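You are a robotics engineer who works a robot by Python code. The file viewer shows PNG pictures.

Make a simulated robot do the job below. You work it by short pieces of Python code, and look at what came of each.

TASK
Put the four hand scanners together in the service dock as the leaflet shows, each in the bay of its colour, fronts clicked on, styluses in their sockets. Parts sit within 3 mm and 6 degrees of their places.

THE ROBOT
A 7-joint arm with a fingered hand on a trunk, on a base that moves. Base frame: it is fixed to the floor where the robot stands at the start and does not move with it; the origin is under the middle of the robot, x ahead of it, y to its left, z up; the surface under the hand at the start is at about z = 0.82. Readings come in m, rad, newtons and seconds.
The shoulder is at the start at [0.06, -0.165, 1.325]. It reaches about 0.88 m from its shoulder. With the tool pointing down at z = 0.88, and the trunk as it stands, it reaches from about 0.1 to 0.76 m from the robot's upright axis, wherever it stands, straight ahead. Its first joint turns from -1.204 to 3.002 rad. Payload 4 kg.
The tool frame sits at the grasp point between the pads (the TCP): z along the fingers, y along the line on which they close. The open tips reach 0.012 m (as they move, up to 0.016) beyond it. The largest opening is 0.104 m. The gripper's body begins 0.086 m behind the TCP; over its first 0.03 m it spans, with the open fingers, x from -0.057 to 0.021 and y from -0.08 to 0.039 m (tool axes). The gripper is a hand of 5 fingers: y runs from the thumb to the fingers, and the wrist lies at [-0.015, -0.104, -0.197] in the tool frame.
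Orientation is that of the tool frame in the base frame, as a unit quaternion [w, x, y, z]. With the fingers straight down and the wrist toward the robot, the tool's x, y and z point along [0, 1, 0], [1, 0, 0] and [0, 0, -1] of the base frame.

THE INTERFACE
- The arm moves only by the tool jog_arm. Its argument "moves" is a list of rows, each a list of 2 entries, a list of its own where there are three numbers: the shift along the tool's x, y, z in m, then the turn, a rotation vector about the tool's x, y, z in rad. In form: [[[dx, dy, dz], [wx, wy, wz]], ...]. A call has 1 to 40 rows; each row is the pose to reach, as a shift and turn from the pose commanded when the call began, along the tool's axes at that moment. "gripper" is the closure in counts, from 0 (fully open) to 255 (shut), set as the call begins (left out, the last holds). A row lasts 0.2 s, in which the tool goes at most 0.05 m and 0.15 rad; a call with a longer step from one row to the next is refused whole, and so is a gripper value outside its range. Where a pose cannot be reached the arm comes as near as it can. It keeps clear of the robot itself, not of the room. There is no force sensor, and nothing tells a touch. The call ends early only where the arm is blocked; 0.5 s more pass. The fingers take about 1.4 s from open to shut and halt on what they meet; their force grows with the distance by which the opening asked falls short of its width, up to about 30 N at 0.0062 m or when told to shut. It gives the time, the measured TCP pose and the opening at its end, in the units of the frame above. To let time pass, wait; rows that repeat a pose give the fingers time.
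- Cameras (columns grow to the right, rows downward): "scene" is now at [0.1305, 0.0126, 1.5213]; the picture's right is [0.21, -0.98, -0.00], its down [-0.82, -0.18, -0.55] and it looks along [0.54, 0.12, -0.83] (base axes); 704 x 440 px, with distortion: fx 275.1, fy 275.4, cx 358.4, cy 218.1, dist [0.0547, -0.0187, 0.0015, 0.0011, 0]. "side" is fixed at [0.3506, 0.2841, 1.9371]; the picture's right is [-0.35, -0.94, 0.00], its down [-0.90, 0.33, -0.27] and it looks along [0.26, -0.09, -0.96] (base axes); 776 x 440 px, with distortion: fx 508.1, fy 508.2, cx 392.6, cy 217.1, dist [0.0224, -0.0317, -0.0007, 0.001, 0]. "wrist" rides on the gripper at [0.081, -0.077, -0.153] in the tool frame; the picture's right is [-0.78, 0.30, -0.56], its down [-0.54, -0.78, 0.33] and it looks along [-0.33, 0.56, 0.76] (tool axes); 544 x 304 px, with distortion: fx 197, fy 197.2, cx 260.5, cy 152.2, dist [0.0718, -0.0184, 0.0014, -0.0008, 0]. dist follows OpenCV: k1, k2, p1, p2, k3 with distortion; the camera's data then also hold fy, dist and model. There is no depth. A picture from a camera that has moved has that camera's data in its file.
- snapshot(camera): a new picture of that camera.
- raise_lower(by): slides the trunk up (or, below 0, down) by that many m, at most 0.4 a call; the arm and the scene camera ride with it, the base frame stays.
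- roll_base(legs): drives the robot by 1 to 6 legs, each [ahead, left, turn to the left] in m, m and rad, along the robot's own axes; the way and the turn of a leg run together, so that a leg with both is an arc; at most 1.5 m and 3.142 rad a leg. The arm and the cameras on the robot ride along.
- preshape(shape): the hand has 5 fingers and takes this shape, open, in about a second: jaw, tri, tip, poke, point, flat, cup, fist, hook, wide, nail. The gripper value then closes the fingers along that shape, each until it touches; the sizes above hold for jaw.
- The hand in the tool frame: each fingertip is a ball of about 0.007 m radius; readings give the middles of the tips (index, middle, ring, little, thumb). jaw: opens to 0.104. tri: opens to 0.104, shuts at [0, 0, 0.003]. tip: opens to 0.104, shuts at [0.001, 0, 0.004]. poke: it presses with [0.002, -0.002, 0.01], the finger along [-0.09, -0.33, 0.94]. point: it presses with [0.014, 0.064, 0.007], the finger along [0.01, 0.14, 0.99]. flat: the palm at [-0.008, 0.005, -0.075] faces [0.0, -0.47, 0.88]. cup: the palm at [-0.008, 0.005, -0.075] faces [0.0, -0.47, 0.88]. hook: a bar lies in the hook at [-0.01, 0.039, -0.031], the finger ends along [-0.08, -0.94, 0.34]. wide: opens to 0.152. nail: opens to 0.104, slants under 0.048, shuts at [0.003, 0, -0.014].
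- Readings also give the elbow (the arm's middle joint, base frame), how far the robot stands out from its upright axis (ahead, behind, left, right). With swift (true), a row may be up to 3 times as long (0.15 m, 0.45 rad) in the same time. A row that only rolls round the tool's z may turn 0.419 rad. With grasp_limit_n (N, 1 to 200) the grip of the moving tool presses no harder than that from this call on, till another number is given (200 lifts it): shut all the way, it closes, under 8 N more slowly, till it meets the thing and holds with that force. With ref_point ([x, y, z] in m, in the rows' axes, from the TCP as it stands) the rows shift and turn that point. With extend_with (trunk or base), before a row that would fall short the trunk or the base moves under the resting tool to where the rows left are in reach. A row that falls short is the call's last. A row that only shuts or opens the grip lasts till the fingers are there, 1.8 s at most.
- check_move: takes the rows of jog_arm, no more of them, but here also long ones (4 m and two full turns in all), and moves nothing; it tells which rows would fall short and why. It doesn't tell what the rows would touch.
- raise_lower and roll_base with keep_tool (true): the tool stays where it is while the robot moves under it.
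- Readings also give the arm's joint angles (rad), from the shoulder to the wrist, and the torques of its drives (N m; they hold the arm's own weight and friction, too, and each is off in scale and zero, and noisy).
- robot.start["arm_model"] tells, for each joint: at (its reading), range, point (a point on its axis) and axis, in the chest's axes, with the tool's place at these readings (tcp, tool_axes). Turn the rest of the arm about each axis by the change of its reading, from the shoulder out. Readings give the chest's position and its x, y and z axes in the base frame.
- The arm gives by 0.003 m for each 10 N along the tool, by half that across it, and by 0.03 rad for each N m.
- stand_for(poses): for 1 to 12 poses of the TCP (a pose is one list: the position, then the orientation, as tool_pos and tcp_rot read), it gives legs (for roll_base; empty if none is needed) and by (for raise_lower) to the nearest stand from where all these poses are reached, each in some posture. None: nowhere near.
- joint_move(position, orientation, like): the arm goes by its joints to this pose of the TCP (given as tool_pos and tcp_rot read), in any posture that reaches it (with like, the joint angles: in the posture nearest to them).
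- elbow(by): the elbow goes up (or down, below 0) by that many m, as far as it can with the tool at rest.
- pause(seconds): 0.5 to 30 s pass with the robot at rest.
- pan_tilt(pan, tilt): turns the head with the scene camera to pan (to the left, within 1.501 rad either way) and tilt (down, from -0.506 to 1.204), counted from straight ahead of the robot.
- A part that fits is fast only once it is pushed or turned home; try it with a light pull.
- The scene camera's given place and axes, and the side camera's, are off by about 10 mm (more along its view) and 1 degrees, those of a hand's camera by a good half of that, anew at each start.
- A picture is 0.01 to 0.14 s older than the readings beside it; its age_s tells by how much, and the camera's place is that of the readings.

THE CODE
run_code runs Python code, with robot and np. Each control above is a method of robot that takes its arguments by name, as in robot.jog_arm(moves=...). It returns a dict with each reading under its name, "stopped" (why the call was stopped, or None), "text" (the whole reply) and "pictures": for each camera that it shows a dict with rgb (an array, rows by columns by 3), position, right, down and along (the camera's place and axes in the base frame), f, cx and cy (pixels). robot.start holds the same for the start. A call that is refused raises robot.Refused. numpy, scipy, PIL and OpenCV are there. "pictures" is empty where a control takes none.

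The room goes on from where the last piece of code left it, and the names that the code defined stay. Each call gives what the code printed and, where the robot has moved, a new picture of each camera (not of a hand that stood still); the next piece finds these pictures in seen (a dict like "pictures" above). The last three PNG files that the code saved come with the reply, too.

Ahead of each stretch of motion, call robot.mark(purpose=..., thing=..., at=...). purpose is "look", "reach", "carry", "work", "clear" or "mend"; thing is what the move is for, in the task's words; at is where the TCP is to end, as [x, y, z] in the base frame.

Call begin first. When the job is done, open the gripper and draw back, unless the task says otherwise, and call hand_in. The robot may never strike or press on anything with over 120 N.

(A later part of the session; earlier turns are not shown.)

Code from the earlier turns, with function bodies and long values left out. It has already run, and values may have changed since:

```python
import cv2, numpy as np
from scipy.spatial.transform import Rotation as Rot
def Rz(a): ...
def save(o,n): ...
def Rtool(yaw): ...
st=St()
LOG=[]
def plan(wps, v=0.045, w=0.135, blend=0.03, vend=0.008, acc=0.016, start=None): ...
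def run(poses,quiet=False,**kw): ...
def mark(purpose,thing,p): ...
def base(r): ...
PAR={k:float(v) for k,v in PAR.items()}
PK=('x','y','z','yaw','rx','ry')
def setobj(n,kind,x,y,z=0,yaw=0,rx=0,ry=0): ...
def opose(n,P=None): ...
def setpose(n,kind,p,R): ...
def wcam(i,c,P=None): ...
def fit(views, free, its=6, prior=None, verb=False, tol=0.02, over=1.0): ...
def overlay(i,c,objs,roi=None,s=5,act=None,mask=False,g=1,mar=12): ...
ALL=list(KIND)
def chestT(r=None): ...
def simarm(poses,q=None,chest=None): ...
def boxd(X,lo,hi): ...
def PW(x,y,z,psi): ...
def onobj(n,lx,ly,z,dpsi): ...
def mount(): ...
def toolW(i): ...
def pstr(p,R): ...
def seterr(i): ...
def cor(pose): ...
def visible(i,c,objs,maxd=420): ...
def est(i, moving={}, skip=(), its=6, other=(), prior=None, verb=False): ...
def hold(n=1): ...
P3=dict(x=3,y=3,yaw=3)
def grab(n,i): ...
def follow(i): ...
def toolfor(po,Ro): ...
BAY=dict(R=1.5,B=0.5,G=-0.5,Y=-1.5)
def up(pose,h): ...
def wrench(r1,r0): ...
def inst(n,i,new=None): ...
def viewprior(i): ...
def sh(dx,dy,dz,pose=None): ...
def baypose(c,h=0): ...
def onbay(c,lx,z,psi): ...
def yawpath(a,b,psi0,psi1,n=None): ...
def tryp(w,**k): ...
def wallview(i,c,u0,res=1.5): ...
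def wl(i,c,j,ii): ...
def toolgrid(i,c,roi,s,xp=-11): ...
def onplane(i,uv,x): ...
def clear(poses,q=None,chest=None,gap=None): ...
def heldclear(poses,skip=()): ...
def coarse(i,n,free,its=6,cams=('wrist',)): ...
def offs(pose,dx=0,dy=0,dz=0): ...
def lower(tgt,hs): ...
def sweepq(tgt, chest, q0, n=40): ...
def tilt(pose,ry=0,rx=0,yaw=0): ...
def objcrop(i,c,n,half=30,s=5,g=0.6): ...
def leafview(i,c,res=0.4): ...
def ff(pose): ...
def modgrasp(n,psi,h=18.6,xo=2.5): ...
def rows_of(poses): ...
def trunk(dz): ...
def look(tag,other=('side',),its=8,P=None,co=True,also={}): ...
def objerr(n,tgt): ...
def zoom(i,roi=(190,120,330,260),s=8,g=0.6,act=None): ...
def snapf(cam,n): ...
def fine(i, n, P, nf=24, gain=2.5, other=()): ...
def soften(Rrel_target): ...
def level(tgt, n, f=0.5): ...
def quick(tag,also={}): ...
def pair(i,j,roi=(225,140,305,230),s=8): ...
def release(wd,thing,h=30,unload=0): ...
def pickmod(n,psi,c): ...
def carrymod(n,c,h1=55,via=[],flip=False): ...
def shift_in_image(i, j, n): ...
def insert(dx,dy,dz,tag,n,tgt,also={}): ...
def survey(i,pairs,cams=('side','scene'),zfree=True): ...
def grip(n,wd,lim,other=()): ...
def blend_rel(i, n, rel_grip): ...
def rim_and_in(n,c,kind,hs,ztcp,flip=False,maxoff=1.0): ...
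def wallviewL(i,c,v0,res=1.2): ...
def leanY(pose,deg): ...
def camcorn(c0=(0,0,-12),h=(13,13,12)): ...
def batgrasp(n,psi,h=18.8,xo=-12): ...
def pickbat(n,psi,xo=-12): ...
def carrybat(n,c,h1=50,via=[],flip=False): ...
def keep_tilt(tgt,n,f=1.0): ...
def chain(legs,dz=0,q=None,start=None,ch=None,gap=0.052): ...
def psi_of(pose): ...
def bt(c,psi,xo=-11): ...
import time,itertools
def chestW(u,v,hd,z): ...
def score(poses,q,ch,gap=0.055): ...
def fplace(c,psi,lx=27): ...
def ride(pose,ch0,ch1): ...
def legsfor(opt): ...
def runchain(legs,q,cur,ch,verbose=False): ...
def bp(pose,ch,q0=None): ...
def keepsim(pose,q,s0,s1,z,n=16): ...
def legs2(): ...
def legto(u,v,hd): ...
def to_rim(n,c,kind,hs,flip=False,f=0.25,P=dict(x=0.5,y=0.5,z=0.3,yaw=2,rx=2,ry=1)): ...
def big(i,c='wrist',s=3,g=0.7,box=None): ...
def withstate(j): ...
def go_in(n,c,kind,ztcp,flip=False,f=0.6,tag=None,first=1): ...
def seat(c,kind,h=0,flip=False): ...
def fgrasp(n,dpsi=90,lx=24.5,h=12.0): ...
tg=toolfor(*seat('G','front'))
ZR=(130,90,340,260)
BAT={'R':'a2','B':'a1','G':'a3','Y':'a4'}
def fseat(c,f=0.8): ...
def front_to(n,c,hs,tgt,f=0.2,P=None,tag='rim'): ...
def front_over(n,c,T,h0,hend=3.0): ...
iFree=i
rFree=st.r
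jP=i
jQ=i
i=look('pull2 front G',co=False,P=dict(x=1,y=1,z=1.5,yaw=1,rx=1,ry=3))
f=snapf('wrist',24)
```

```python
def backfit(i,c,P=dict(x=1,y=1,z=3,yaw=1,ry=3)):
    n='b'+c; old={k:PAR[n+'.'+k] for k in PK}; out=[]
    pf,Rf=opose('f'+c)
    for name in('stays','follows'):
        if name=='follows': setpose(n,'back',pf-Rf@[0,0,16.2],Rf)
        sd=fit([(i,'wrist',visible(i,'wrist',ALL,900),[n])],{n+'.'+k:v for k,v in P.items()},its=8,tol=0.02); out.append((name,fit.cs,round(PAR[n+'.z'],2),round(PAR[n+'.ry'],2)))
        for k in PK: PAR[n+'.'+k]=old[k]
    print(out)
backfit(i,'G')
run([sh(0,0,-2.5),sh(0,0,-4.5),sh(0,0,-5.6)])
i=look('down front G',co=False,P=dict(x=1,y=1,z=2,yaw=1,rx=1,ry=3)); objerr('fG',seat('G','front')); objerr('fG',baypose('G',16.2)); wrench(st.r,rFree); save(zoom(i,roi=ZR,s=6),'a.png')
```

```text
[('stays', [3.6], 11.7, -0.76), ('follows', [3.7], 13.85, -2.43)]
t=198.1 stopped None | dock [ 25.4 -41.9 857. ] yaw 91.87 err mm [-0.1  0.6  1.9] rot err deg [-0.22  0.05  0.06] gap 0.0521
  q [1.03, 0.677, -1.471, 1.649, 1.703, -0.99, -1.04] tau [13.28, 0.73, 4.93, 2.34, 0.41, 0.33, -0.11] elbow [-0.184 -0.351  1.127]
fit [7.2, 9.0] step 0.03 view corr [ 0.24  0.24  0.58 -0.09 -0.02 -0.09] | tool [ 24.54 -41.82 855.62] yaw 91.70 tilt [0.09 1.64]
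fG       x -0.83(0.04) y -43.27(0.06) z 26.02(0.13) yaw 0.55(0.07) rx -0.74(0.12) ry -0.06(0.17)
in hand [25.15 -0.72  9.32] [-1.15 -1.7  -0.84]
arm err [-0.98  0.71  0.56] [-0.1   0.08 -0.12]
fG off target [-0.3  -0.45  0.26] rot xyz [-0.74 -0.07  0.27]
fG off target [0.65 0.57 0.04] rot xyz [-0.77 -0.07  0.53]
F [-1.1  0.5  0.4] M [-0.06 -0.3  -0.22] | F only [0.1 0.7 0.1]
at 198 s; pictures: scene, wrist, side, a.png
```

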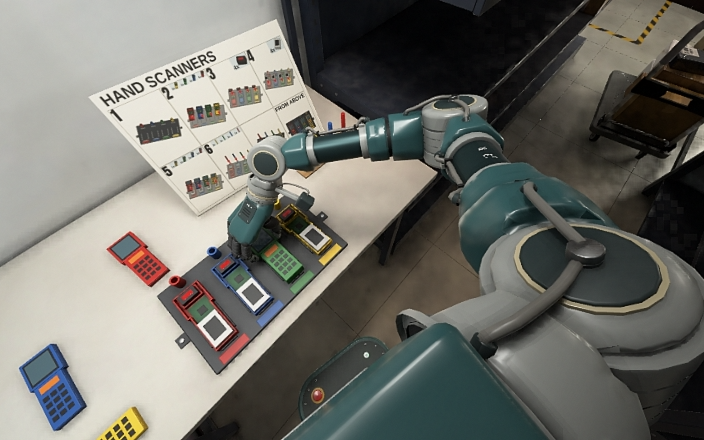

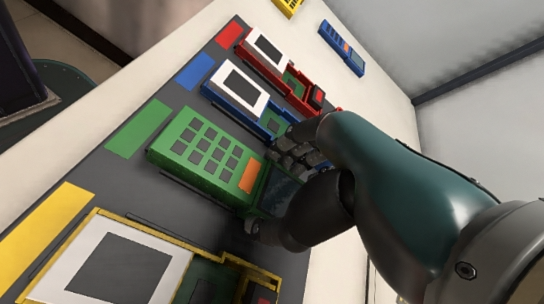

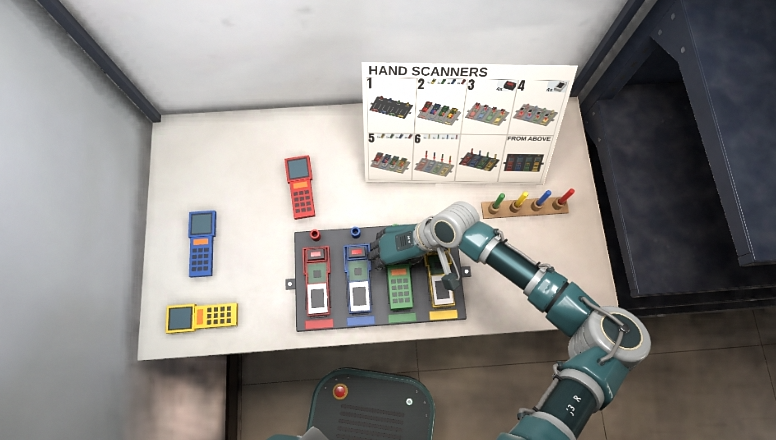

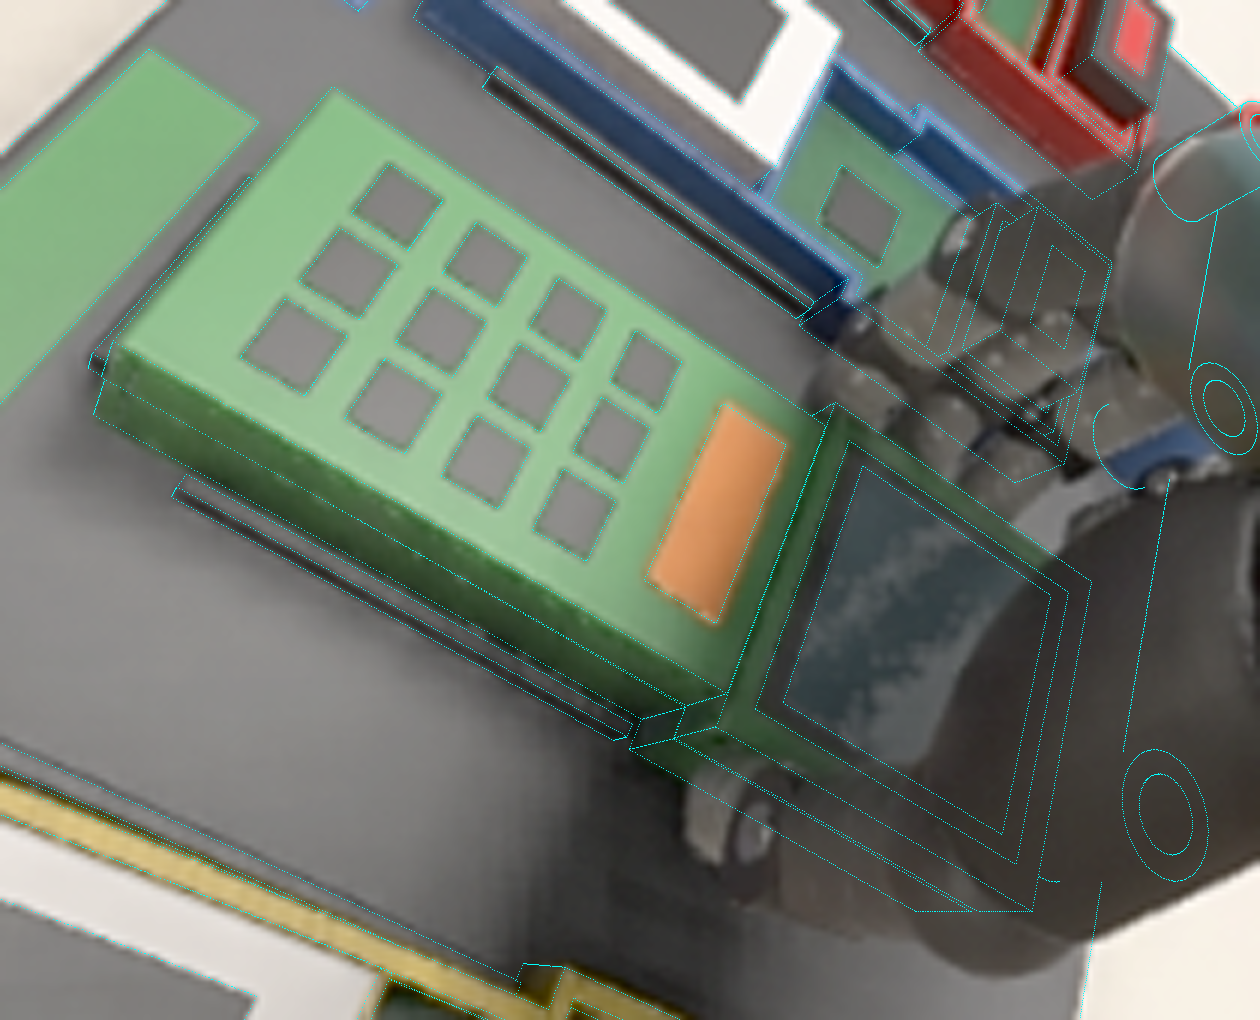

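```python
def sgrasp(c,psi,z=888):
    p,R=opose('s'+c); q=p+Rtool(np.radians(psi))@[2.5,0,0]; return PW(q[0],q[1],z,psi)
def socket(c):
    p,R=opose('dock'); return p+R@[PAR['dsx'],BAY[c]*PAR['dp'],PAR['dsH']]
def sput(c,psi,z=894): q=socket(c); return PW(q[0],q[1],z,psi)
def fplace(c,psi=90): return onbay(c,24.5,38,psi)
def legs3(ps_=0,pk=0):
    L=[]; prev=None
    for c in'BRY':
        g=fgrasp('f'+c); t=fplace(c)
        L+=[('f'+c,([up(prev,35)] if prev else [])+[up(g,55),g]),(c+'f',[up(g,55),up(t,35),t])]; prev=t
    for c in'RBYG':
        g=sgrasp(c,ps_); t=sput(c,pk)
        L+=[('s'+c,[up(prev,60 if len(L)>6 else 40),up(g,65),g]),('k'+c,[up(g,70),up(t,70),t])]; prev=t
    return L
cur=up((st.p,st.R),40); q0=simarm([cur])[-1][0]; t0=time.time()
for stand in((-357,62,32,1.268),(-357,110,32,1.268),(-380,110,25,1.268),(-350,130,15,1.268),(-350,130,22,1.268),(-390,130,35,1.268),(-330,150,10,1.268)):
    ch=chestW(*stand); print(stand); runchain(legs3(),q0,ride(cur,chestT(),ch),ch,True)
print(time.time()-t0)
```

```text
(-357, 62, 32, 1.268)
   fB True [ 1.07  0.46 -1.5   1.3   1.31 -0.67 -0.21] 0.87 0.26 92 tab
   Bf True [ 0.87  1.5  -1.66  2.2   1.26 -0.36 -0.36] 0.26 0.20 118 tab
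   fR True [ 1.03  0.89 -1.44  1.23  1.96 -0.79 -1.1 ] 0.31 0.24 30 leaf
   Rf True [ 0.97  1.24 -1.67  2.17  0.96 -0.51  0.08] 0.33 0.29 53 leaf
   fY True [ 1.16  0.05 -1.67  1.04  1.94 -1.31 -1.72] 0.30 0.23 45 wall
   Yf True [ 1.15  1.9  -2.05  2.01  2.37 -0.51 -1.74] 0.31 0.28 54 wall
   sR True [ 1.15  2.06 -2.08  1.54  2.8  -0.14 -1.03] 0.06 0.22 57 shelf
   kR False [-1.12  2.57 -0.06  2.26  2.86  0.92  0.09] 0.00 0.40 57 shelf
   sB False [-0.2   1.99 -1.35  1.71  1.83  0.52  0.46] 0.00 0.28 109 shelf
   kB False [-1.06  2.57 -0.24  2.34  2.86  0.97  0.1 ] 0.00 0.31 107 shelf
   sY False [-0.36  2.05 -1.19  1.85  2.09  0.56  0.25] 0.00 0.23 128 sty
   kY True [-0.82  2.29 -0.61  2.32  2.81  0.91 -0.15] 0.06 0.24 153 tab
   sG True [-0.45  2.09 -1.05  1.97  2.33  0.59  0.06] 0.11 0.20 128 sty
   kG False [-1.04  2.57 -0.41  2.37  2.86  1.    0.11] 0.00 0.24 152 tab
(-357, 110, 32, 1.268)
   fB True [ 1.05  0.6  -1.5   1.44  1.29 -0.66 -0.2 ] 0.84 0.26 92 tab
   Bf True [ 0.83  1.63 -1.67  2.18  1.61 -0.3  -0.77] 0.27 0.27 118 tab
   fR True [ 0.99  1.   -1.42  1.28  2.02 -0.8  -1.19] 0.32 0.23 30 leaf
   Rf True [ 0.92  1.39 -1.66  2.19  1.08 -0.43 -0.12] 0.30 0.27 53 leaf
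   fY True [ 1.13  0.21 -1.65  1.27  1.87 -1.28 -1.65] 0.26 0.20 44 wall
   Yf True [ 1.11  1.95 -2.04  1.91  2.53 -0.6  -1.96] 0.32 0.23 54 wall
   sR True [ 1.27  2.06 -2.16  1.35  2.86 -0.29 -1.14] 0.00 0.23 57 shelf
   kR False [-1.08  2.57 -0.16  2.31  2.86  0.95  0.09] 0.00 0.41 57 shelf
   sB False [-0.19  1.94 -1.43  1.54  1.61  0.57  0.7 ] 0.00 0.28 109 shelf
   kB False [-1.04  2.57 -0.34  2.36  2.86  0.99  0.1 ] 0.00 0.31 107 shelf
   sY False [-0.26  2.   -1.32  1.71  1.85  0.54  0.47] 0.00 0.26 128 sty
   kY True [-0.64  2.19 -0.83  2.25  2.65  0.81 -0.16] 0.18 0.27 153 tab
   sG True [-0.27  2.03 -1.23  1.86  2.11  0.52  0.2 ] 0.19 0.22 128 sty
   kG False [-1.04  2.57 -0.49  2.36  2.86  1.01  0.12] 0.00 0.27 153 tab
(-380, 110, 25, 1.268)
   fB True [ 1.07  0.42 -1.49  1.26  1.41 -0.7  -0.39] 0.82 0.19 92 tab
   Bf True [ 0.88  1.46 -1.59  2.08  1.65 -0.46 -0.8 ] 0.38 0.20 118 tab
   fR True [ 1.04  0.77 -1.39  1.06  1.99 -0.92 -1.26] 0.43 0.26 30 leaf
   Rf True [ 0.99  1.23 -1.63  2.08  1.28 -0.52 -0.31] 0.42 0.25 53 leaf
   fY True [ 1.14  0.05 -1.65  1.09  1.88 -1.37 -1.76] 0.38 0.18 45 wall
   Yf True [ 0.98  1.77 -1.82  1.85  2.46 -0.64 -1.83] 0.41 0.25 54 wall
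   sR True [ 1.06  1.85 -1.94  1.31  2.86 -0.27 -1.07] 0.00 0.28 57 shelf
   kR False [-1.12  2.57 -0.01  2.2   2.86  0.85 -0.01] 0.00 0.29 57 shelf
   sB False [ 1.15  1.9  -1.95  1.5   2.1  -0.18 -0.34] 0.00 0.74 109 shelf
   kB True [ 0.96  1.3  -1.58  2.27  0.36 -1.26  1.73] 0.13 0.81 107 shelf
   sY True [ 0.83  1.88 -1.72  1.66  1.07 -0.1   0.79] 0.14 0.39 128 sty
   kY True [ 1.12  1.8  -1.86  2.18  0.34 -0.7   1.54] 0.25 0.41 153 tab
   sG True [ 1.06  1.88 -1.83  1.8   0.74 -0.28  1.07] 0.26 0.24 128 sty
   kG True [ 1.03  1.58 -1.73  2.27  0.32 -0.99  1.68] 0.15 0.25 153 tab
(-350, 130, 15, 1.268)
   fB True [ 1.07  0.28 -1.54  1.29  1.36 -0.73 -0.37] 0.68 0.24 92 tab
   Bf True [ 0.94  1.34 -1.62  2.1   1.57 -0.55 -0.78] 0.35 0.19 118 tab
   fR True [ 1.08  0.63 -1.44  1.11  1.92 -0.93 -1.22] 0.40 0.26 30 leaf
   Rf True [ 1.03  1.09 -1.68  2.1   1.24 -0.58 -0.32] 0.40 0.25 53 leaf
   fY True [ 1.13 -0.1  -1.71  1.12  1.87 -1.36 -1.74] 0.30 0.18 45 wall
   Yf True [ 1.02  1.66 -1.77  1.86  2.29 -0.71 -1.71] 0.36 0.25 54 wall
   sR True [ 0.93  1.74 -1.72  1.33  2.59 -0.29 -0.87] 0.28 0.21 57 shelf
   kR False [-1.15  2.57  0.11  2.26  2.86  0.87 -0.18] 0.00 0.51 57 shelf
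   sB False [ 0.68  1.77 -1.5   1.52  2.22 -0.15 -0.45] 0.00 0.47 109 shelf
   kB False [-1.1   2.57 -0.05  2.28  2.86  0.91 -0.16] 0.00 0.66 107 shelf
   sY False [-0.17  1.87 -0.86  1.68  2.13  0.09 -0.13] 0.00 0.25 128 sty
   kY True [-0.92  2.44 -0.41  2.2   2.73  0.75 -0.15] 0.05 0.24 153 tab
   sG True [-0.61  2.08 -0.61  1.82  2.29  0.33 -0.07] 0.06 0.20 128 sty
   kG False [-1.02  2.57 -0.23  2.28  2.86  0.86 -0.14] 0.00 0.22 149 tab
(-350, 130, 22, 1.268)
   fB True [ 1.06  0.43 -1.52  1.39  1.31 -0.7  -0.28] 0.84 0.22 92 tab
   Bf True [ 0.89  1.49 -1.63  2.14  1.61 -0.45 -0.8 ] 0.31 0.23 118 tab
   fR True [ 1.04  0.81 -1.43  1.21  1.96 -0.87 -1.2 ] 0.36 0.24 30 leaf
   Rf True [ 0.98  1.24 -1.66  2.15  1.19 -0.52 -0.27] 0.34 0.23 53 leaf
   fY True [ 1.13  0.05 -1.69  1.23  1.86 -1.32 -1.68] 0.30 0.17 44 wall
   Yf True [ 1.03  1.79 -1.87  1.88  2.42 -0.66 -1.85] 0.36 0.24 54 wall
   sR True [ 1.09  1.86 -1.96  1.32  2.86 -0.3  -1.12] 0.00 0.26 57 shelf
   kR False [-1.15  2.57  0.    2.29  2.86  0.96 -0.07] 0.00 0.29 57 shelf
   sB False [-0.04  1.9  -1.23  1.52  1.26  0.3   0.82] 0.00 0.68 109 shelf
   kB True [ 1.07  1.31 -1.75  2.34  0.31 -1.27  1.77] 0.06 0.71 107 shelf
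   sY True [ 0.35  1.89 -1.41  1.68  1.81  0.1   0.15] 0.08 0.56 128 sty
   kY True [-0.76  2.26 -0.59  2.22  2.71  0.75 -0.24] 0.16 0.61 153 tab
   sG True [-0.3   2.   -0.96  1.83  2.21  0.34 -0.03] 0.19 0.20 128 sty
   kG False [-1.01  2.57 -0.36  2.32  2.86  0.93 -0.04] 0.00 0.24 152 tab
(-390, 130, 35, 1.268)
   fB True [ 1.03  0.71 -1.46  1.42  1.41 -0.65 -0.34] 0.84 0.19 92 tab
   Bf True [ 0.83  1.69 -1.68  2.08  2.05 -0.32 -1.2 ] 0.37 0.33 118 tab
   fR True [ 0.97  1.03 -1.39  1.15  2.13 -0.86 -1.33] 0.42 0.24 30 leaf
   Rf True [ 0.9   1.49 -1.63  2.12  1.39 -0.37 -0.43] 0.38 0.24 53 leaf
   fY True [ 1.11  0.34 -1.59  1.31  1.86 -1.32 -1.69] 0.34 0.16 44 wall
   Yf True [ 1.04  1.94 -2.    1.78  2.71 -0.68 -2.1 ] 0.16 0.22 54 wall
   sR True [ 1.39  2.03 -2.24  1.15  2.86 -0.41 -1.14] 0.00 0.25 57 shelf
   kR False [-1.02  2.57 -0.26  2.25  2.86  0.85  0.16] 0.00 0.37 57 shelf
   sB False [-0.13  1.88 -1.52  1.37  1.45  0.58  0.91] 0.00 0.31 109 shelf
   kB False [-1.    2.57 -0.42  2.29  2.86  0.9   0.16] 0.00 0.38 107 shelf
   sY False [-0.12  1.94 -1.44  1.55  1.65  0.49  0.68] 0.00 0.31 128 sty
   kY True [-0.49  2.13 -0.96  2.14  2.59  0.69 -0.12] 0.27 0.33 153 tab
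   sG True [ 0.    1.98 -1.42  1.71  1.93  0.38  0.34] 0.29 0.27 128 sty
   kG True [-0.84  2.33 -0.58  2.27  2.86  0.85 -0.09] 0.00 0.32 153 tab
(-330, 150, 10, 1.268)
   fB True [ 1.06  0.24 -1.56  1.36  1.31 -0.74 -0.34] 0.64 0.24 92 tab
   Bf True [ 0.95  1.31 -1.63  2.12  1.57 -0.58 -0.82] 0.34 0.20 118 tab
   fR True [ 1.08  0.6  -1.46  1.16  1.9  -0.93 -1.21] 0.39 0.25 30 leaf
   Rf True [ 1.03  1.06 -1.69  2.13  1.24 -0.61 -0.36] 0.37 0.24 53 leaf
   fY True [ 1.11 -0.14 -1.75  1.2   1.85 -1.35 -1.7 ] 0.26 0.17 44 wall
   Yf True [ 1.04  1.62 -1.77  1.86  2.25 -0.76 -1.72] 0.32 0.24 54 wall
   sR True [ 0.96  1.68 -1.69  1.3   2.48 -0.34 -0.83] 0.38 0.22 57 shelf
   kR True [ 0.75  0.81 -1.32  2.24  0.27 -1.58  1.51] 0.10 0.54 57 shelf
   sB True [ 0.61  1.72 -1.38  1.5   2.19 -0.21 -0.48] 0.11 0.64 109 shelf
   kB True [ 0.55  1.1  -1.13  2.32  0.29 -1.36  1.42] 0.08 0.80 107 shelf
   sY True [ 0.01  1.79 -0.89  1.66  1.31 -0.06  0.53] 0.10 0.50 128 sty
   kY True [ 0.59  1.65 -1.3   2.2   0.35 -0.69  1.43] 0.23 0.52 153 tab
   sG True [ 0.49  1.73 -1.23  1.8   0.83 -0.27  0.93] 0.24 0.22 128 sty
   kG True [ 0.56  1.42 -1.2   2.3   0.33 -1.03  1.45] 0.12 0.24 153 tab
8.052772998809814
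at 198 s; pictures: none, as the robot has not moved
```

```python
def settle_front(c):
    n='f'+c; PAR[n+'.rx']=PAR[n+'.ry']=0; PAR[n+'.z']=26.1; p,R=opose(n); setpose('b'+c,'back',p-[0,0,16.15],R)
    for m in (BAT[c],MOD[c]):
        if m in ALL: ALL.remove(m)
MOD={'R':'m1','B':'m2','G':'m3','Y':'m4'}
release(0.068,'green front',h=42,unload=0.3); settle_front('G')
run(plan([up((st.p,st.R),42)],acc=0.012,vend=0.008))
gB=fgrasp('fB'); mark('reach','blue front',gB[0])
base(robot.roll_base(legs=[legto(-365,110,20)]))
i=look('after turn 2',also={'fG':dict(x=1,y=1,yaw=1)} if False else {})
survey(i,[('fG','G','front'),('bR','R','back'),('bB','B','back'),('bY','Y','back'),('a1','B','bat'),('a2','R','bat'),('a4','Y','bat')])
```

```text
t=200.6 stopped None | dock [ 25.  -42.5 896.5] yaw 91.87 err mm [-0.6  0.  -0.9] rot err deg [-0.24  0.17  0.06] gap 0.0669
  q [1.082, 0.707, -1.436, 1.724, 1.719, -1.044, -0.972] tau [13.82, 1.09, 5.21, 2.2, 0.47, 0.43, -0.07] elbow [-0.184 -0.358  1.144]
None [0.2246, 0.4408, 0.05] [0.2257, 0.4379, 1.267]
t=202.6 stopped None | dock [ 54.1 245.9 896.6] yaw 124.18 err mm [0. 0. 0.] rot err deg [0. 0. 0.] gap 0.0671
  q [1.082, 0.707, -1.436, 1.723, 1.719, -1.044, -0.974] tau [13.11, 0.5, 5.22, 2.09, 0.51, 0.43, -0.08] elbow [ 0.042 -0.135  1.143]
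fit [10.8] step 0.08 view corr [-1.06 -0.1   0.8   0.17 -0.12 -0.11] | tool [ 52.85 245.44 896.95] yaw 123.94 tilt [-0.67  1.33]
arm err [-1.27 -0.47  0.35] [ 0.17  0.08 -0.24]
[8.6, 7.4]
fG G [ 0.37  0.08 -0.6 ] yaw 0.12 sd z 0.42
bR R [ 0.23 -0.8   0.13] yaw 0.31 sd z 0.00
bB B [-0.85 -0.57 -0.02] yaw 0.11 sd z 0.00
bY Y [-0.25  0.74  0.27] yaw 1.58 sd z 0.00
a1 B [-1.21 -0.62  2.81] yaw 0.01 sd z 0.37
a2 R [-0.2  -0.48  2.02] yaw 0.43 sd z 0.41
a4 Y [-0.88  0.74  2.84] yaw -0.17 sd z 1.72
at 203 s; pictures: scene, wrist, side
```

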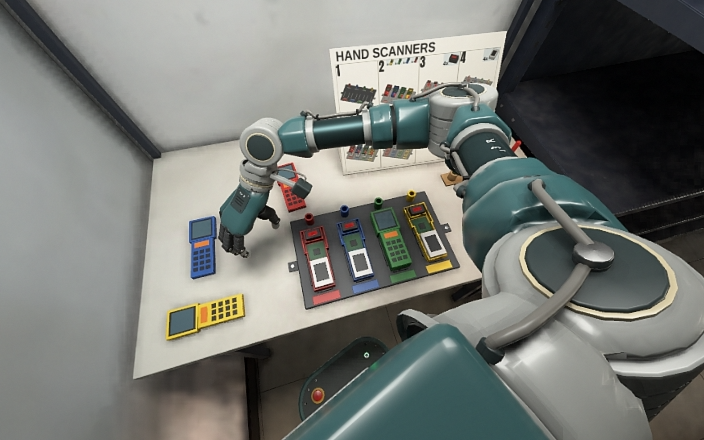

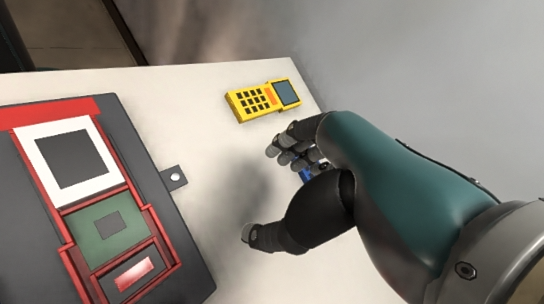

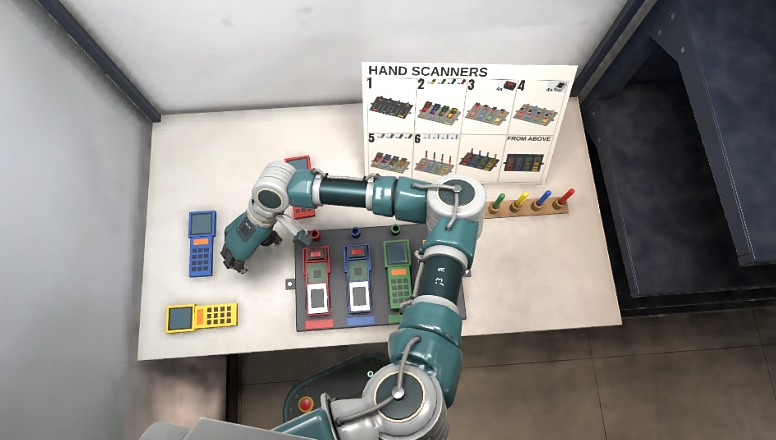

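```python
est(i,{'bR':dict(x=1,y=1,yaw=1),'a2':dict(x=1,y=1,z=1,yaw=1),'m1':dict(x=1,y=1,z=1,yaw=2)},other=('side',)); seterr(i)
objerr('bR',baypose('R')); objerr('a2',seat('R','bat')); objerr('m1',seat('R','mod'))
FF=st.ep.copy(); gB=fgrasp('fB')
w=[ff(up(gB,42)),ff(up(gB,19))]
ps=tryp(w,blend=0.03,acc=0.014,vend=0.005); run(ps)
i=look('over fB',also={'fB':P3}); save(zoom(i,roi=ZR,s=6),'a.png')
```

```text
fit [8.3, 9.4] step 0.42 view corr [-1.13  0.56  1.06  0.06 -0.12 -0.06] | tool [ 52.66 245.82 896.98] yaw 123.98 tilt [-0.79  1.34]
bR       x -1.65(0.04) y 135.32(0.03) z 10.00 yaw 0.40(0.02) rx 0.00 ry 0.00
a2       x -41.35(0.04) y 134.90(0.03) z 15.34(0.08) yaw 0.60(0.04) rx 0.07 ry -0.39
m1       x 55.51(0.07) y 135.81(0.05) z 12.95(0.41) yaw 91.79(0.19) rx 0.00 ry 0.00
bR off target [-0.1  -0.8   0.13] rot xyz [-0.03 -0.    0.38]
a2 off target [ 0.29 -0.14  2.74] rot xyz [ 0.08 -0.39  0.2 ]
m1 off target [0.26 0.1  0.15] rot xyz [0.  0.  1.4]
sim ok True q_end [ 1.1   0.34 -1.49  1.3   1.36 -0.75 -0.34] margin 0.74 maxstep 0.16 elbow [  53.  -10. 1119.] {'wallL': (70, 'fing')}
8 every row is in reach

t=204.7 stopped None | dock [129.9 392.5 851.2] yaw 89.80 err mm [ 0.3 -1.1 -0.4] rot err deg [-0.26  0.19 -0.09] gap 0.0671
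  q [1.087, 0.333, -1.482, 1.302, 1.344, -0.763, -0.326] tau [15.49, -1.74, 5.05, 2.39, -0.06, 0.8, 0.01] elbow [ 0.053 -0.007  1.117]
fit [6.9] step 0.06 view corr [ 0.47 -1.32 -0.1   0.05 -0.08 -0.16] | tool [128.78 394.01 851.27] yaw 89.66 tilt [-0.14  0.19]
fB       x 103.36(0.05) y 393.39(0.08) z 0.00 yaw -0.10(0.05) rx 0.00 ry 0.00
arm err [-0.85  0.38 -0.35] [-0.14  0.19 -0.23]
at 205 s; pictures: scene, wrist, side, a.png
```

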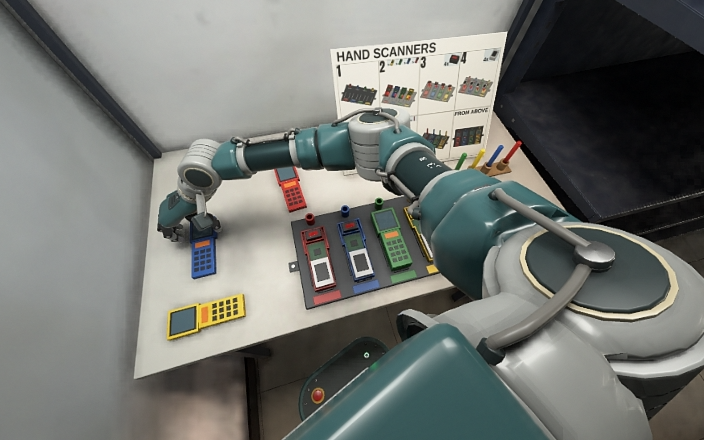

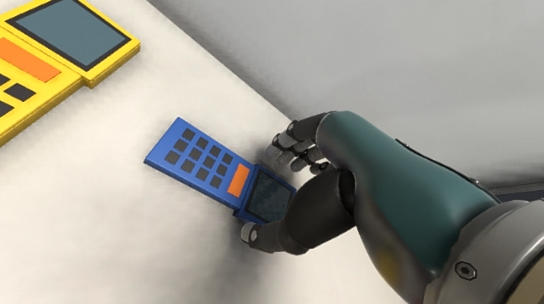

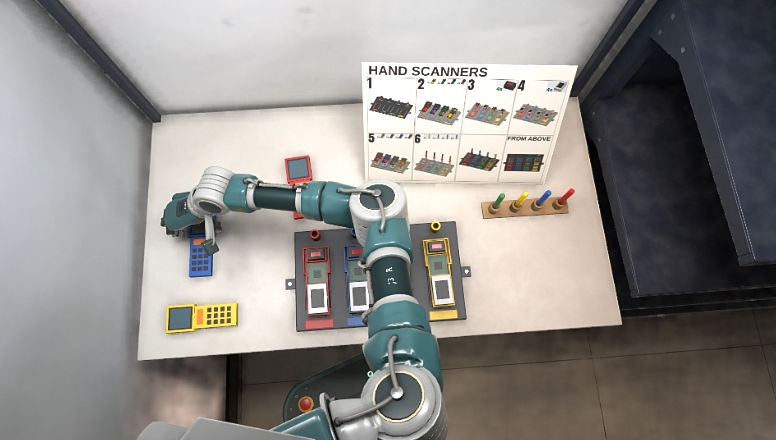

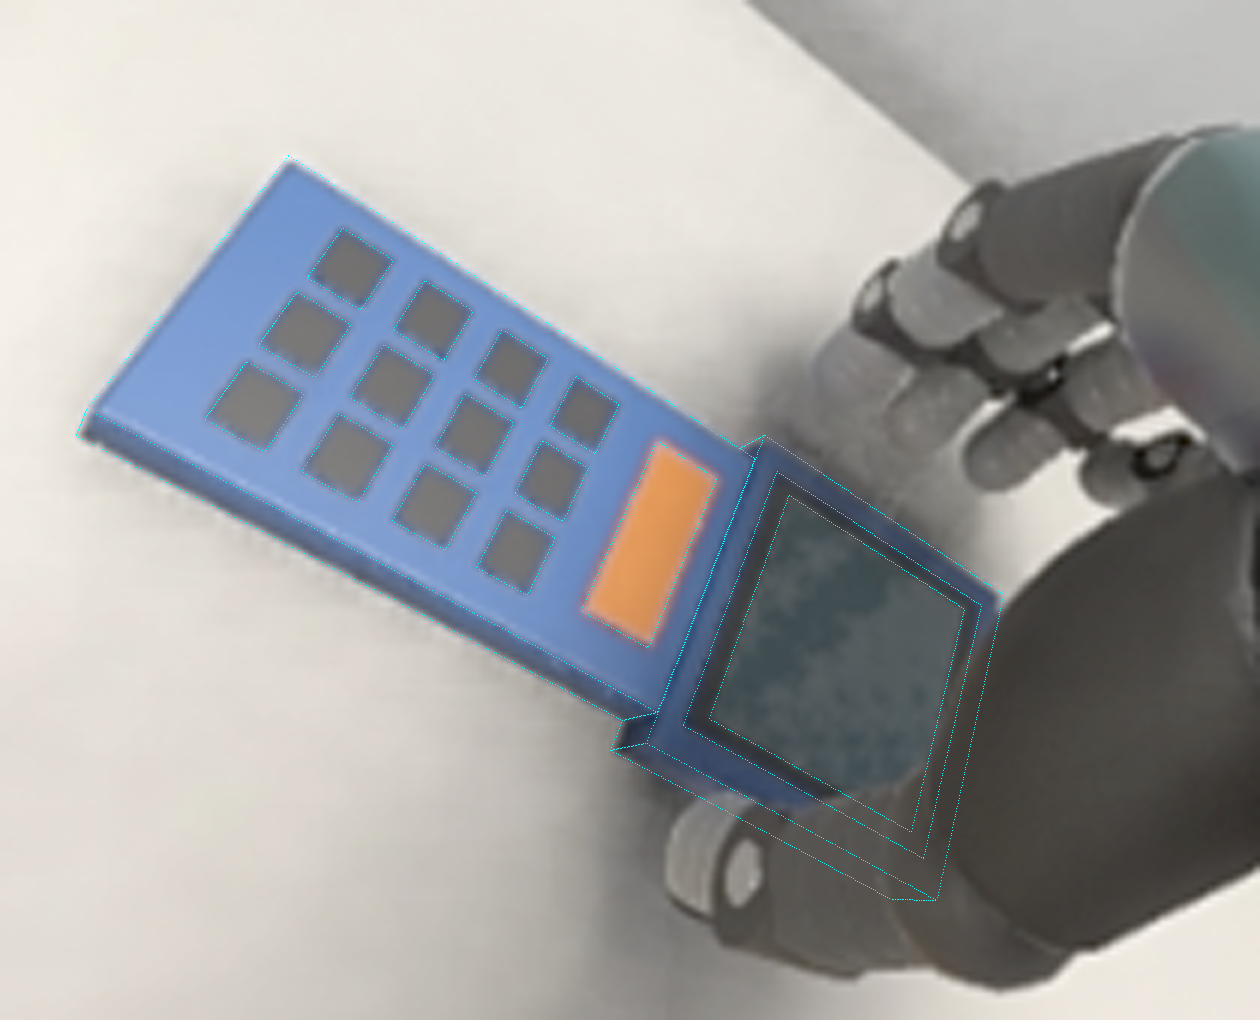

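```python
def pickfront(c,lift=52,via=[]):
    global ps,tg
    n='f'+c; g=fgrasp(n)
    run(plan([cor(g)],vend=0.003,acc=0.006)); i=grip(n,0.048,28,other=('side',))
    # expected settling in the fingers once it hangs
    dR=Rot.from_euler('y',1.3,degrees=True).as_matrix(); st.rel=(st.rel[0]+[-0.5,-0.6,0.9],st.rel[1]@Rot.from_euler('ZY',[0.6,-1.3],degrees=True).as_matrix()); st.rel0=st.rel
    tg=toolfor(*fseat(c)); cur=(st.p,st.R)
    ps=tryp([up(cur,lift)]+via+[ff(up(tg,34)),ff(up(tg,16))],blend=0.025,acc=0.013,vend=0.005); heldclear(ps); save(zoom(i,roi=ZR,s=6),'a.png'); return i
i=pickfront('B',56)
```

```text
t=205.7 stopped None | dock [127.8 391.8 832.1] yaw 90.38 err mm [-0.9 -1.2 -1.3] rot err deg [0.07 0.34 0.25] gap 0.0671
  q [1.052, 0.325, -1.482, 1.269, 1.351, -0.731, -0.375] tau [16.04, -1.65, 4.7, 2.81, -0.04, 0.81, -0.03] elbow [ 0.046 -0.01   1.105]
t=207.0 stopped None | dock [127.9 392.  832.4] yaw 90.38 err mm [-0.9 -1.  -1. ] rot err deg [0.31 0.26 0.25] gap 0.0471
  q [1.054, 0.325, -1.482, 1.269, 1.351, -0.731, -0.375] tau [16.04, -1.62, 4.73, 2.82, 0.03, 0.73, -0.01] elbow [ 0.046 -0.01   1.105]
[[0.0055, 0.0335, 0.0041], [-0.0113, 0.0324, 0.0045], [-0.0276, 0.0321, -0.0008], [-0.0432, 0.028, -0.012], [0.0009, -0.0343, 0.0028]]
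fit [6.5] step 0.34 view corr [-1.18 -0.6   0.28  0.18 -0.   -0.12] | tool [126.92 393.56 832.75] yaw 90.17 tilt [0.56 0.01]
fB       x 102.81(0.06) y 393.94(0.09) z 0.00 yaw -2.87(0.05) rx 0.00 ry 0.00
fit [6.4, 9.5] step 0.02 view corr [-0.6  -0.3   0.34  0.07  0.17 -0.07] | tool [126.97 393.62 832.38] yaw 90.22 tilt [0.44 0.19]
fB       x 102.90(0.05) y 394.09(0.08) z -0.49(0.15) yaw -2.89(0.05) rx 0.00 ry 0.00
in hand [24.03  0.46 11.96] [-3.1  -0.21 -0.43]
sim ok True q_end [ 0.89  1.4  -1.52  2.11  1.66 -0.58 -0.82] margin 0.37 maxstep 0.15 elbow [ -81. -312. 1221.] {'wallL': (76, 'fing')}
13 every row is in reach

held {'dock': 17.8, 'bB': 16.8, 'a1': 6.8, 'a2': 22.5, 'm2': 8.6}
at 207 s; pictures: scene, wrist, side, a.png
```

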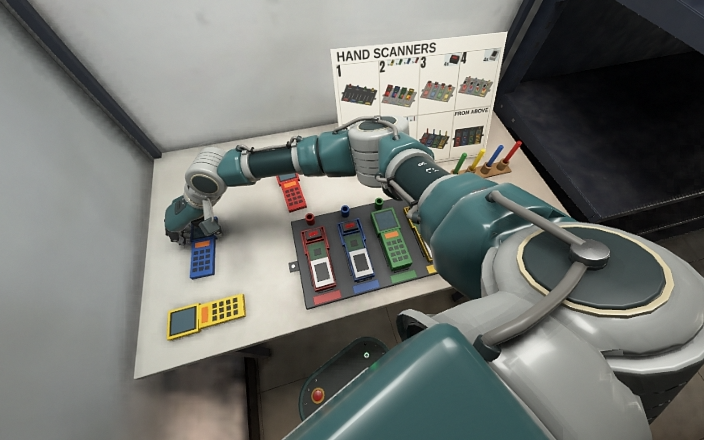

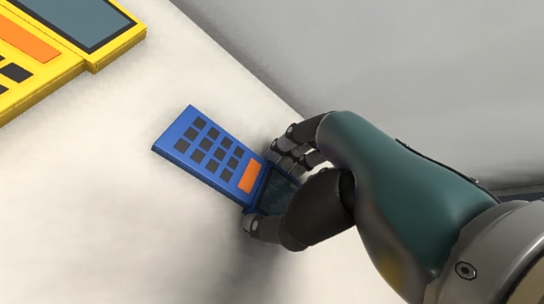

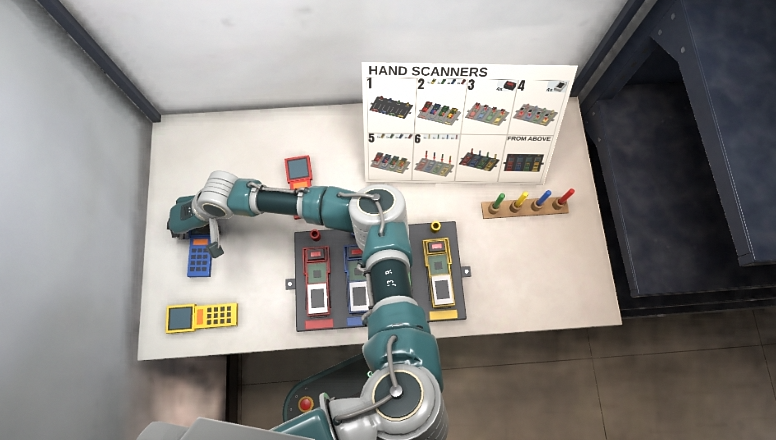

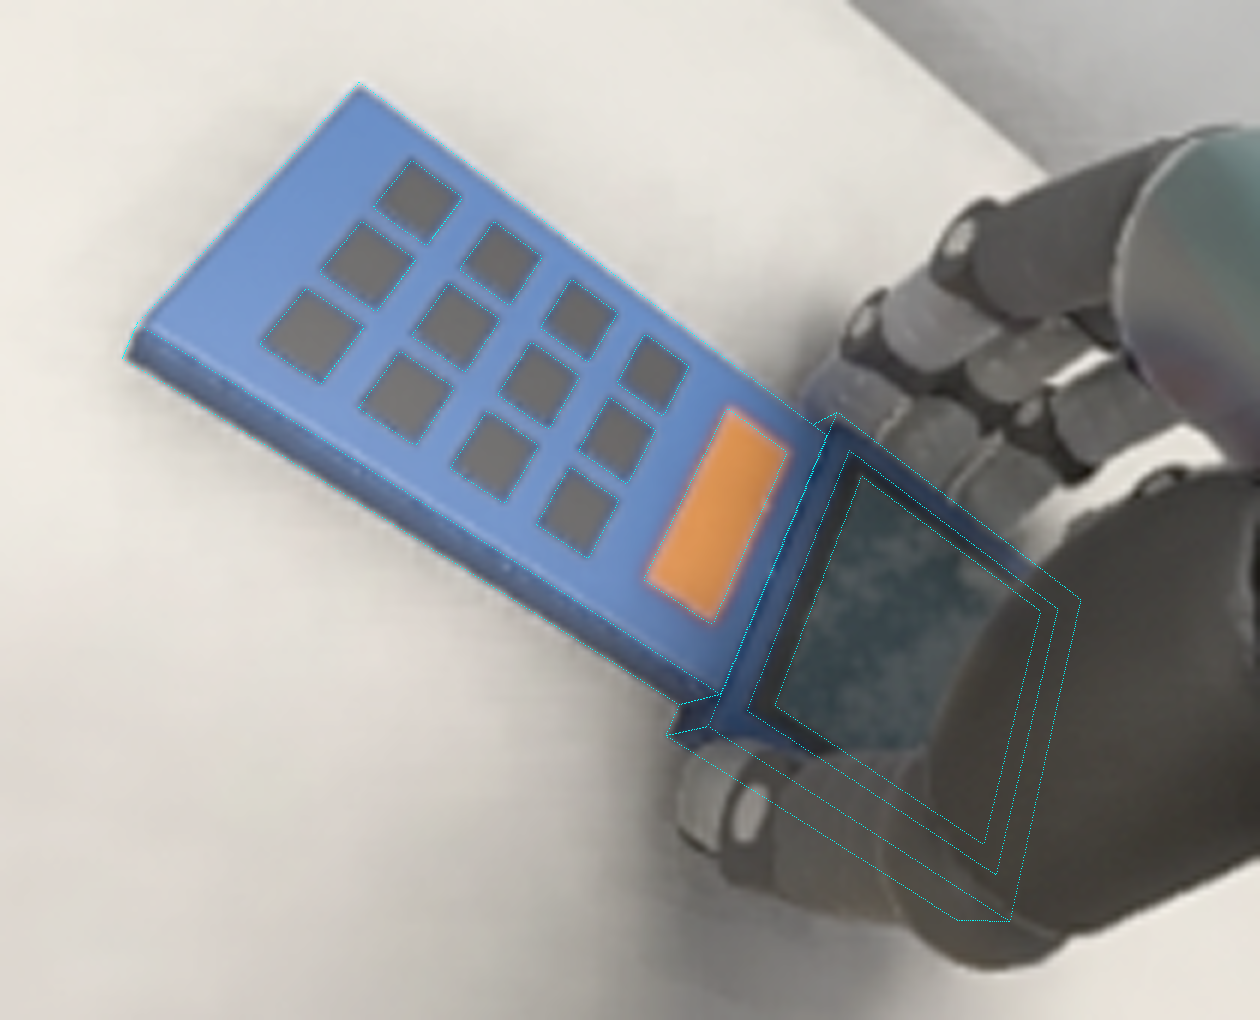

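```python
mark('carry','blue front',tg[0]); run(ps); i=look('over front B'); T=fseat('B'); print(T[0]-seat('B','front')[0]); objerr('a1',seat('B','bat')); objerr('fB',T); print(st.r['fingertips'])
save(zoom(i,roi=ZR,s=6),'a.png')
```

```text
t=210.1 stopped None | dock [ 22.   45.8 874.5] yaw 92.33 err mm [ 0.2 -0.5 -0.1] rot err deg [ 0.1  0.1 -0.3] gap 0.0462
  q [0.866, 1.393, -1.496, 2.121, 1.628, -0.585, -0.78] tau [5.83, 6.24, 3.94, 2.17, 0.22, 0.47, -0.07] elbow [-0.082 -0.313  1.216]
fit [9.2, 26.6] step 0.24 view corr [ 0.48  0.55  2.   -0.01 -0.07 -0.12] | tool [ 20.65  47.25 874.67] yaw 92.25 tilt [0.57 1.55]
fB       x -3.76(0.22) y 45.98(0.20) z 36.92(0.56) yaw 0.40(0.41) rx -6.68(0.24) ry 1.06(1.10)
in hand [23.98 -0.49 17.39] [-1.87 -0.49 -7.25]
arm err [-1.14  0.96  0.1 ] [ 0.12  0.05 -0.38]
[-1.13108477 -0.49290072  0.        ]
a1 off target [-1.21 -0.62  2.81] rot xyz [-0.27 -0.15  0.01]
fB off target [-0.26  0.9  11.21] rot xyz [-6.68  1.03  0.32]
[[0.0064, 0.0314, 0.0033], [-0.0113, 0.0307, 0.0037], [-0.0273, 0.0309, 0.0001], [-0.043, 0.0332, -0.0119], [-0.0003, -0.0308, 0.0027]]
at 210 s; pictures: scene, wrist, side, a.png
```

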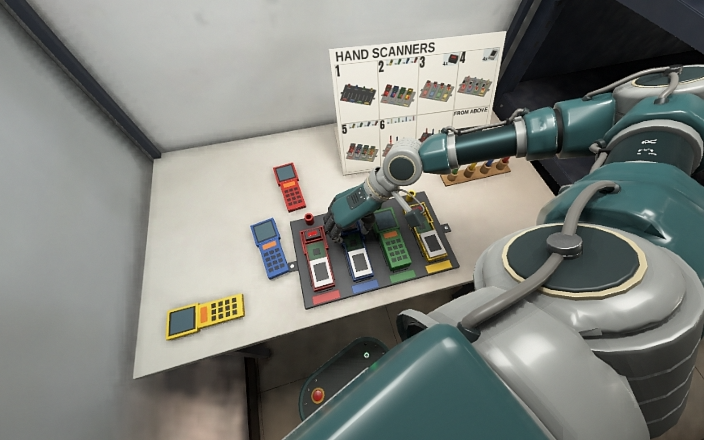

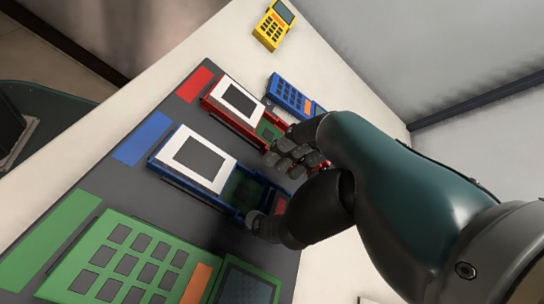

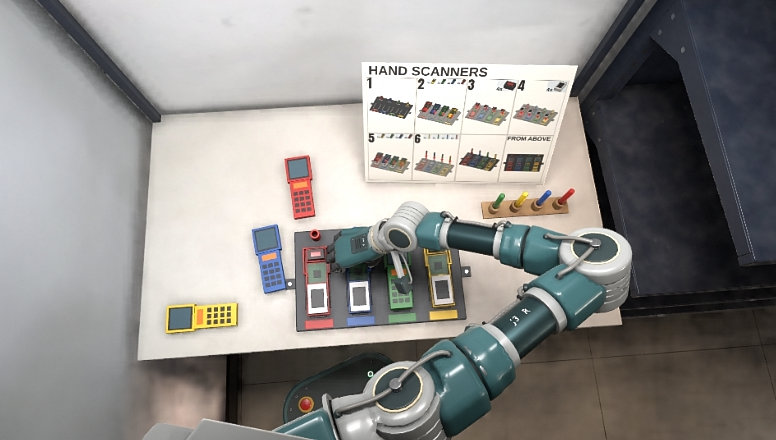

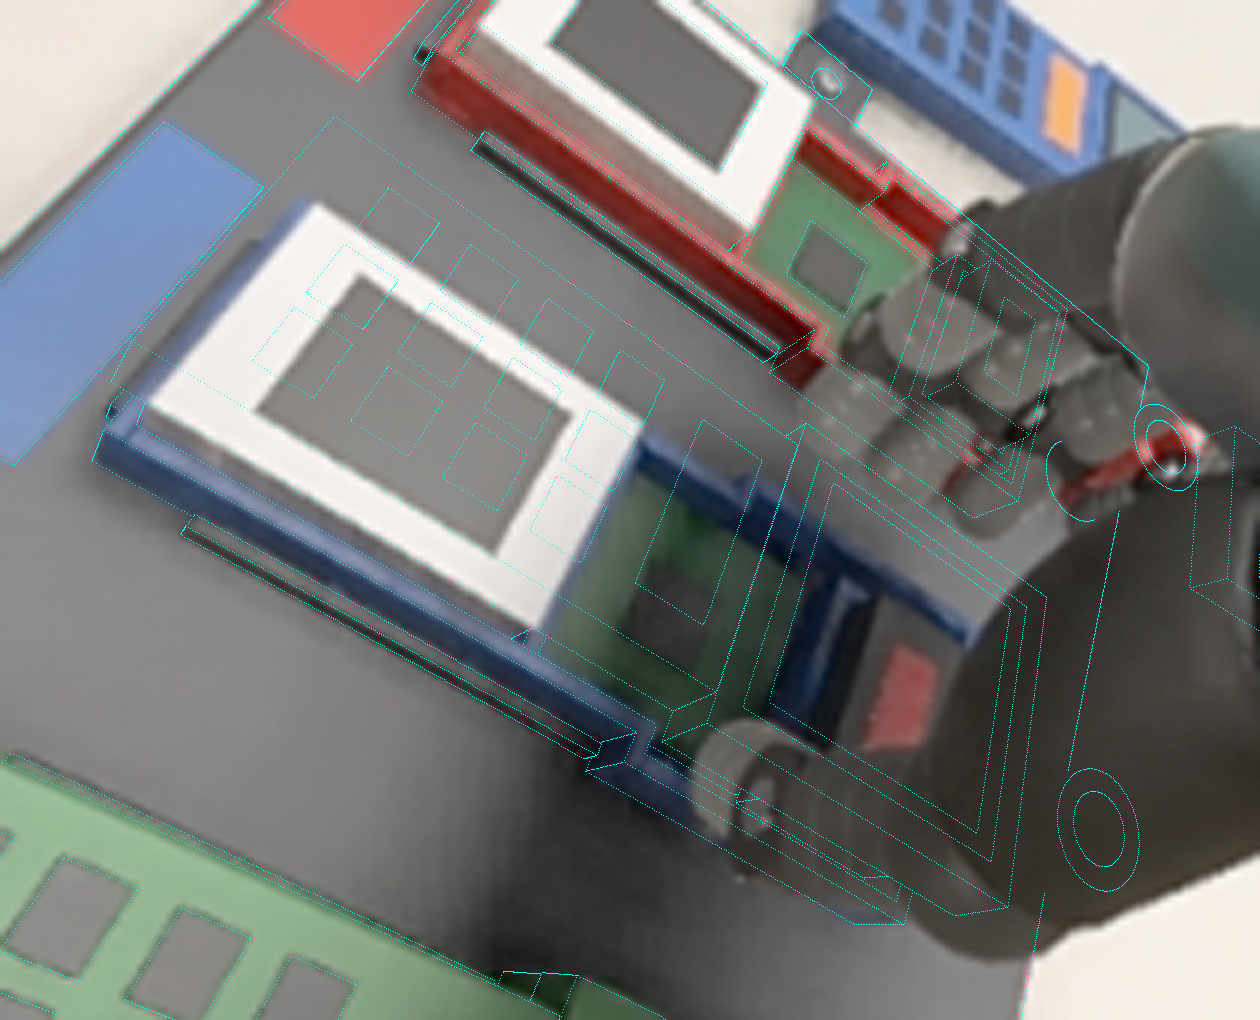

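```python
st.held=None
k=wcam(i,'side')
def onplane(k,uv,z):
    d=k.ray(np.array(uv,float)) if hasattr(k,'ray') else None
    return d
print([m for m in dir(k) if not m.startswith('_')])
setobj('fB','front',45,245,0,3)
from scipy.optimize import least_squares
def f_(x):
    R=Rz(np.radians(x[2])); X=np.array([[74.7,28.9,12],[74.7,-28.9,12],[-74.7,23.9,12],[-74.7,-23.9,12]])@R.T+[x[0],x[1],821]
    return (k.proj(X)-np.array([[251.5,228.5],[277,224.5],[264,292.5],[286,289]])).ravel()
s=least_squares(f_,[45,245,3]); print(s.x,abs(s.fun).max()); setobj('fB','front',s.x[0],s.x[1],0,s.x[2])
for v in range(6): PAR['v%dwrist.%d'%(i,v)]=0
BL[0]=1.0
try: fit([(i,'side',ALL,['fB'])],{'fB.x':3,'fB.y':3,'fB.yaw':3},its=5)
finally: BL[0]=0
est(i,{'fB':dict(x=2,y=2,z=1,yaw=2,rx=2,ry=2)},other=('side','scene')); seterr(i)
save(overlay(i,'side',ALL,roi=(235,205,345,315),s=9),'a.png'); save(overlay(i,'wrist',ALL,roi=(235,55,345,135),s=10,g=0.7),'b.png'); save(overlay(i,'scene',ALL,roi=(235,200,345,300),s=9),'c.png')
survey(i,[('bR','R','back'),('a2','R','bat')])
```

```text
['C', 'K', 'R', 'adj', 'copy', 'd', 'img', 'onz', 'proj', 'ray']
[ 57.23877742 239.78629358   8.48130872] 0.7197112487120307
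fit [8.2, 7.5, 8.3] step 0.06 view corr [ 0.1   0.57  1.86  0.01 -0.16 -0.12] | tool [ 20.51  47.3  874.68] yaw 92.26 tilt [0.58 1.46]
fB       x 57.54(0.05) y 240.53(0.06) z 2.16(0.10) yaw 9.16(0.05) rx -0.30(0.15) ry 1.63(0.09)
[10.0, 8.5]
bR R [ 0.32 -0.65  0.13] yaw 0.42 sd z 0.00
a2 R [-0.31 -0.57  2.32] yaw 0.17 sd z 0.42
at 210 s; pictures: a.png, b.png, c.png
```

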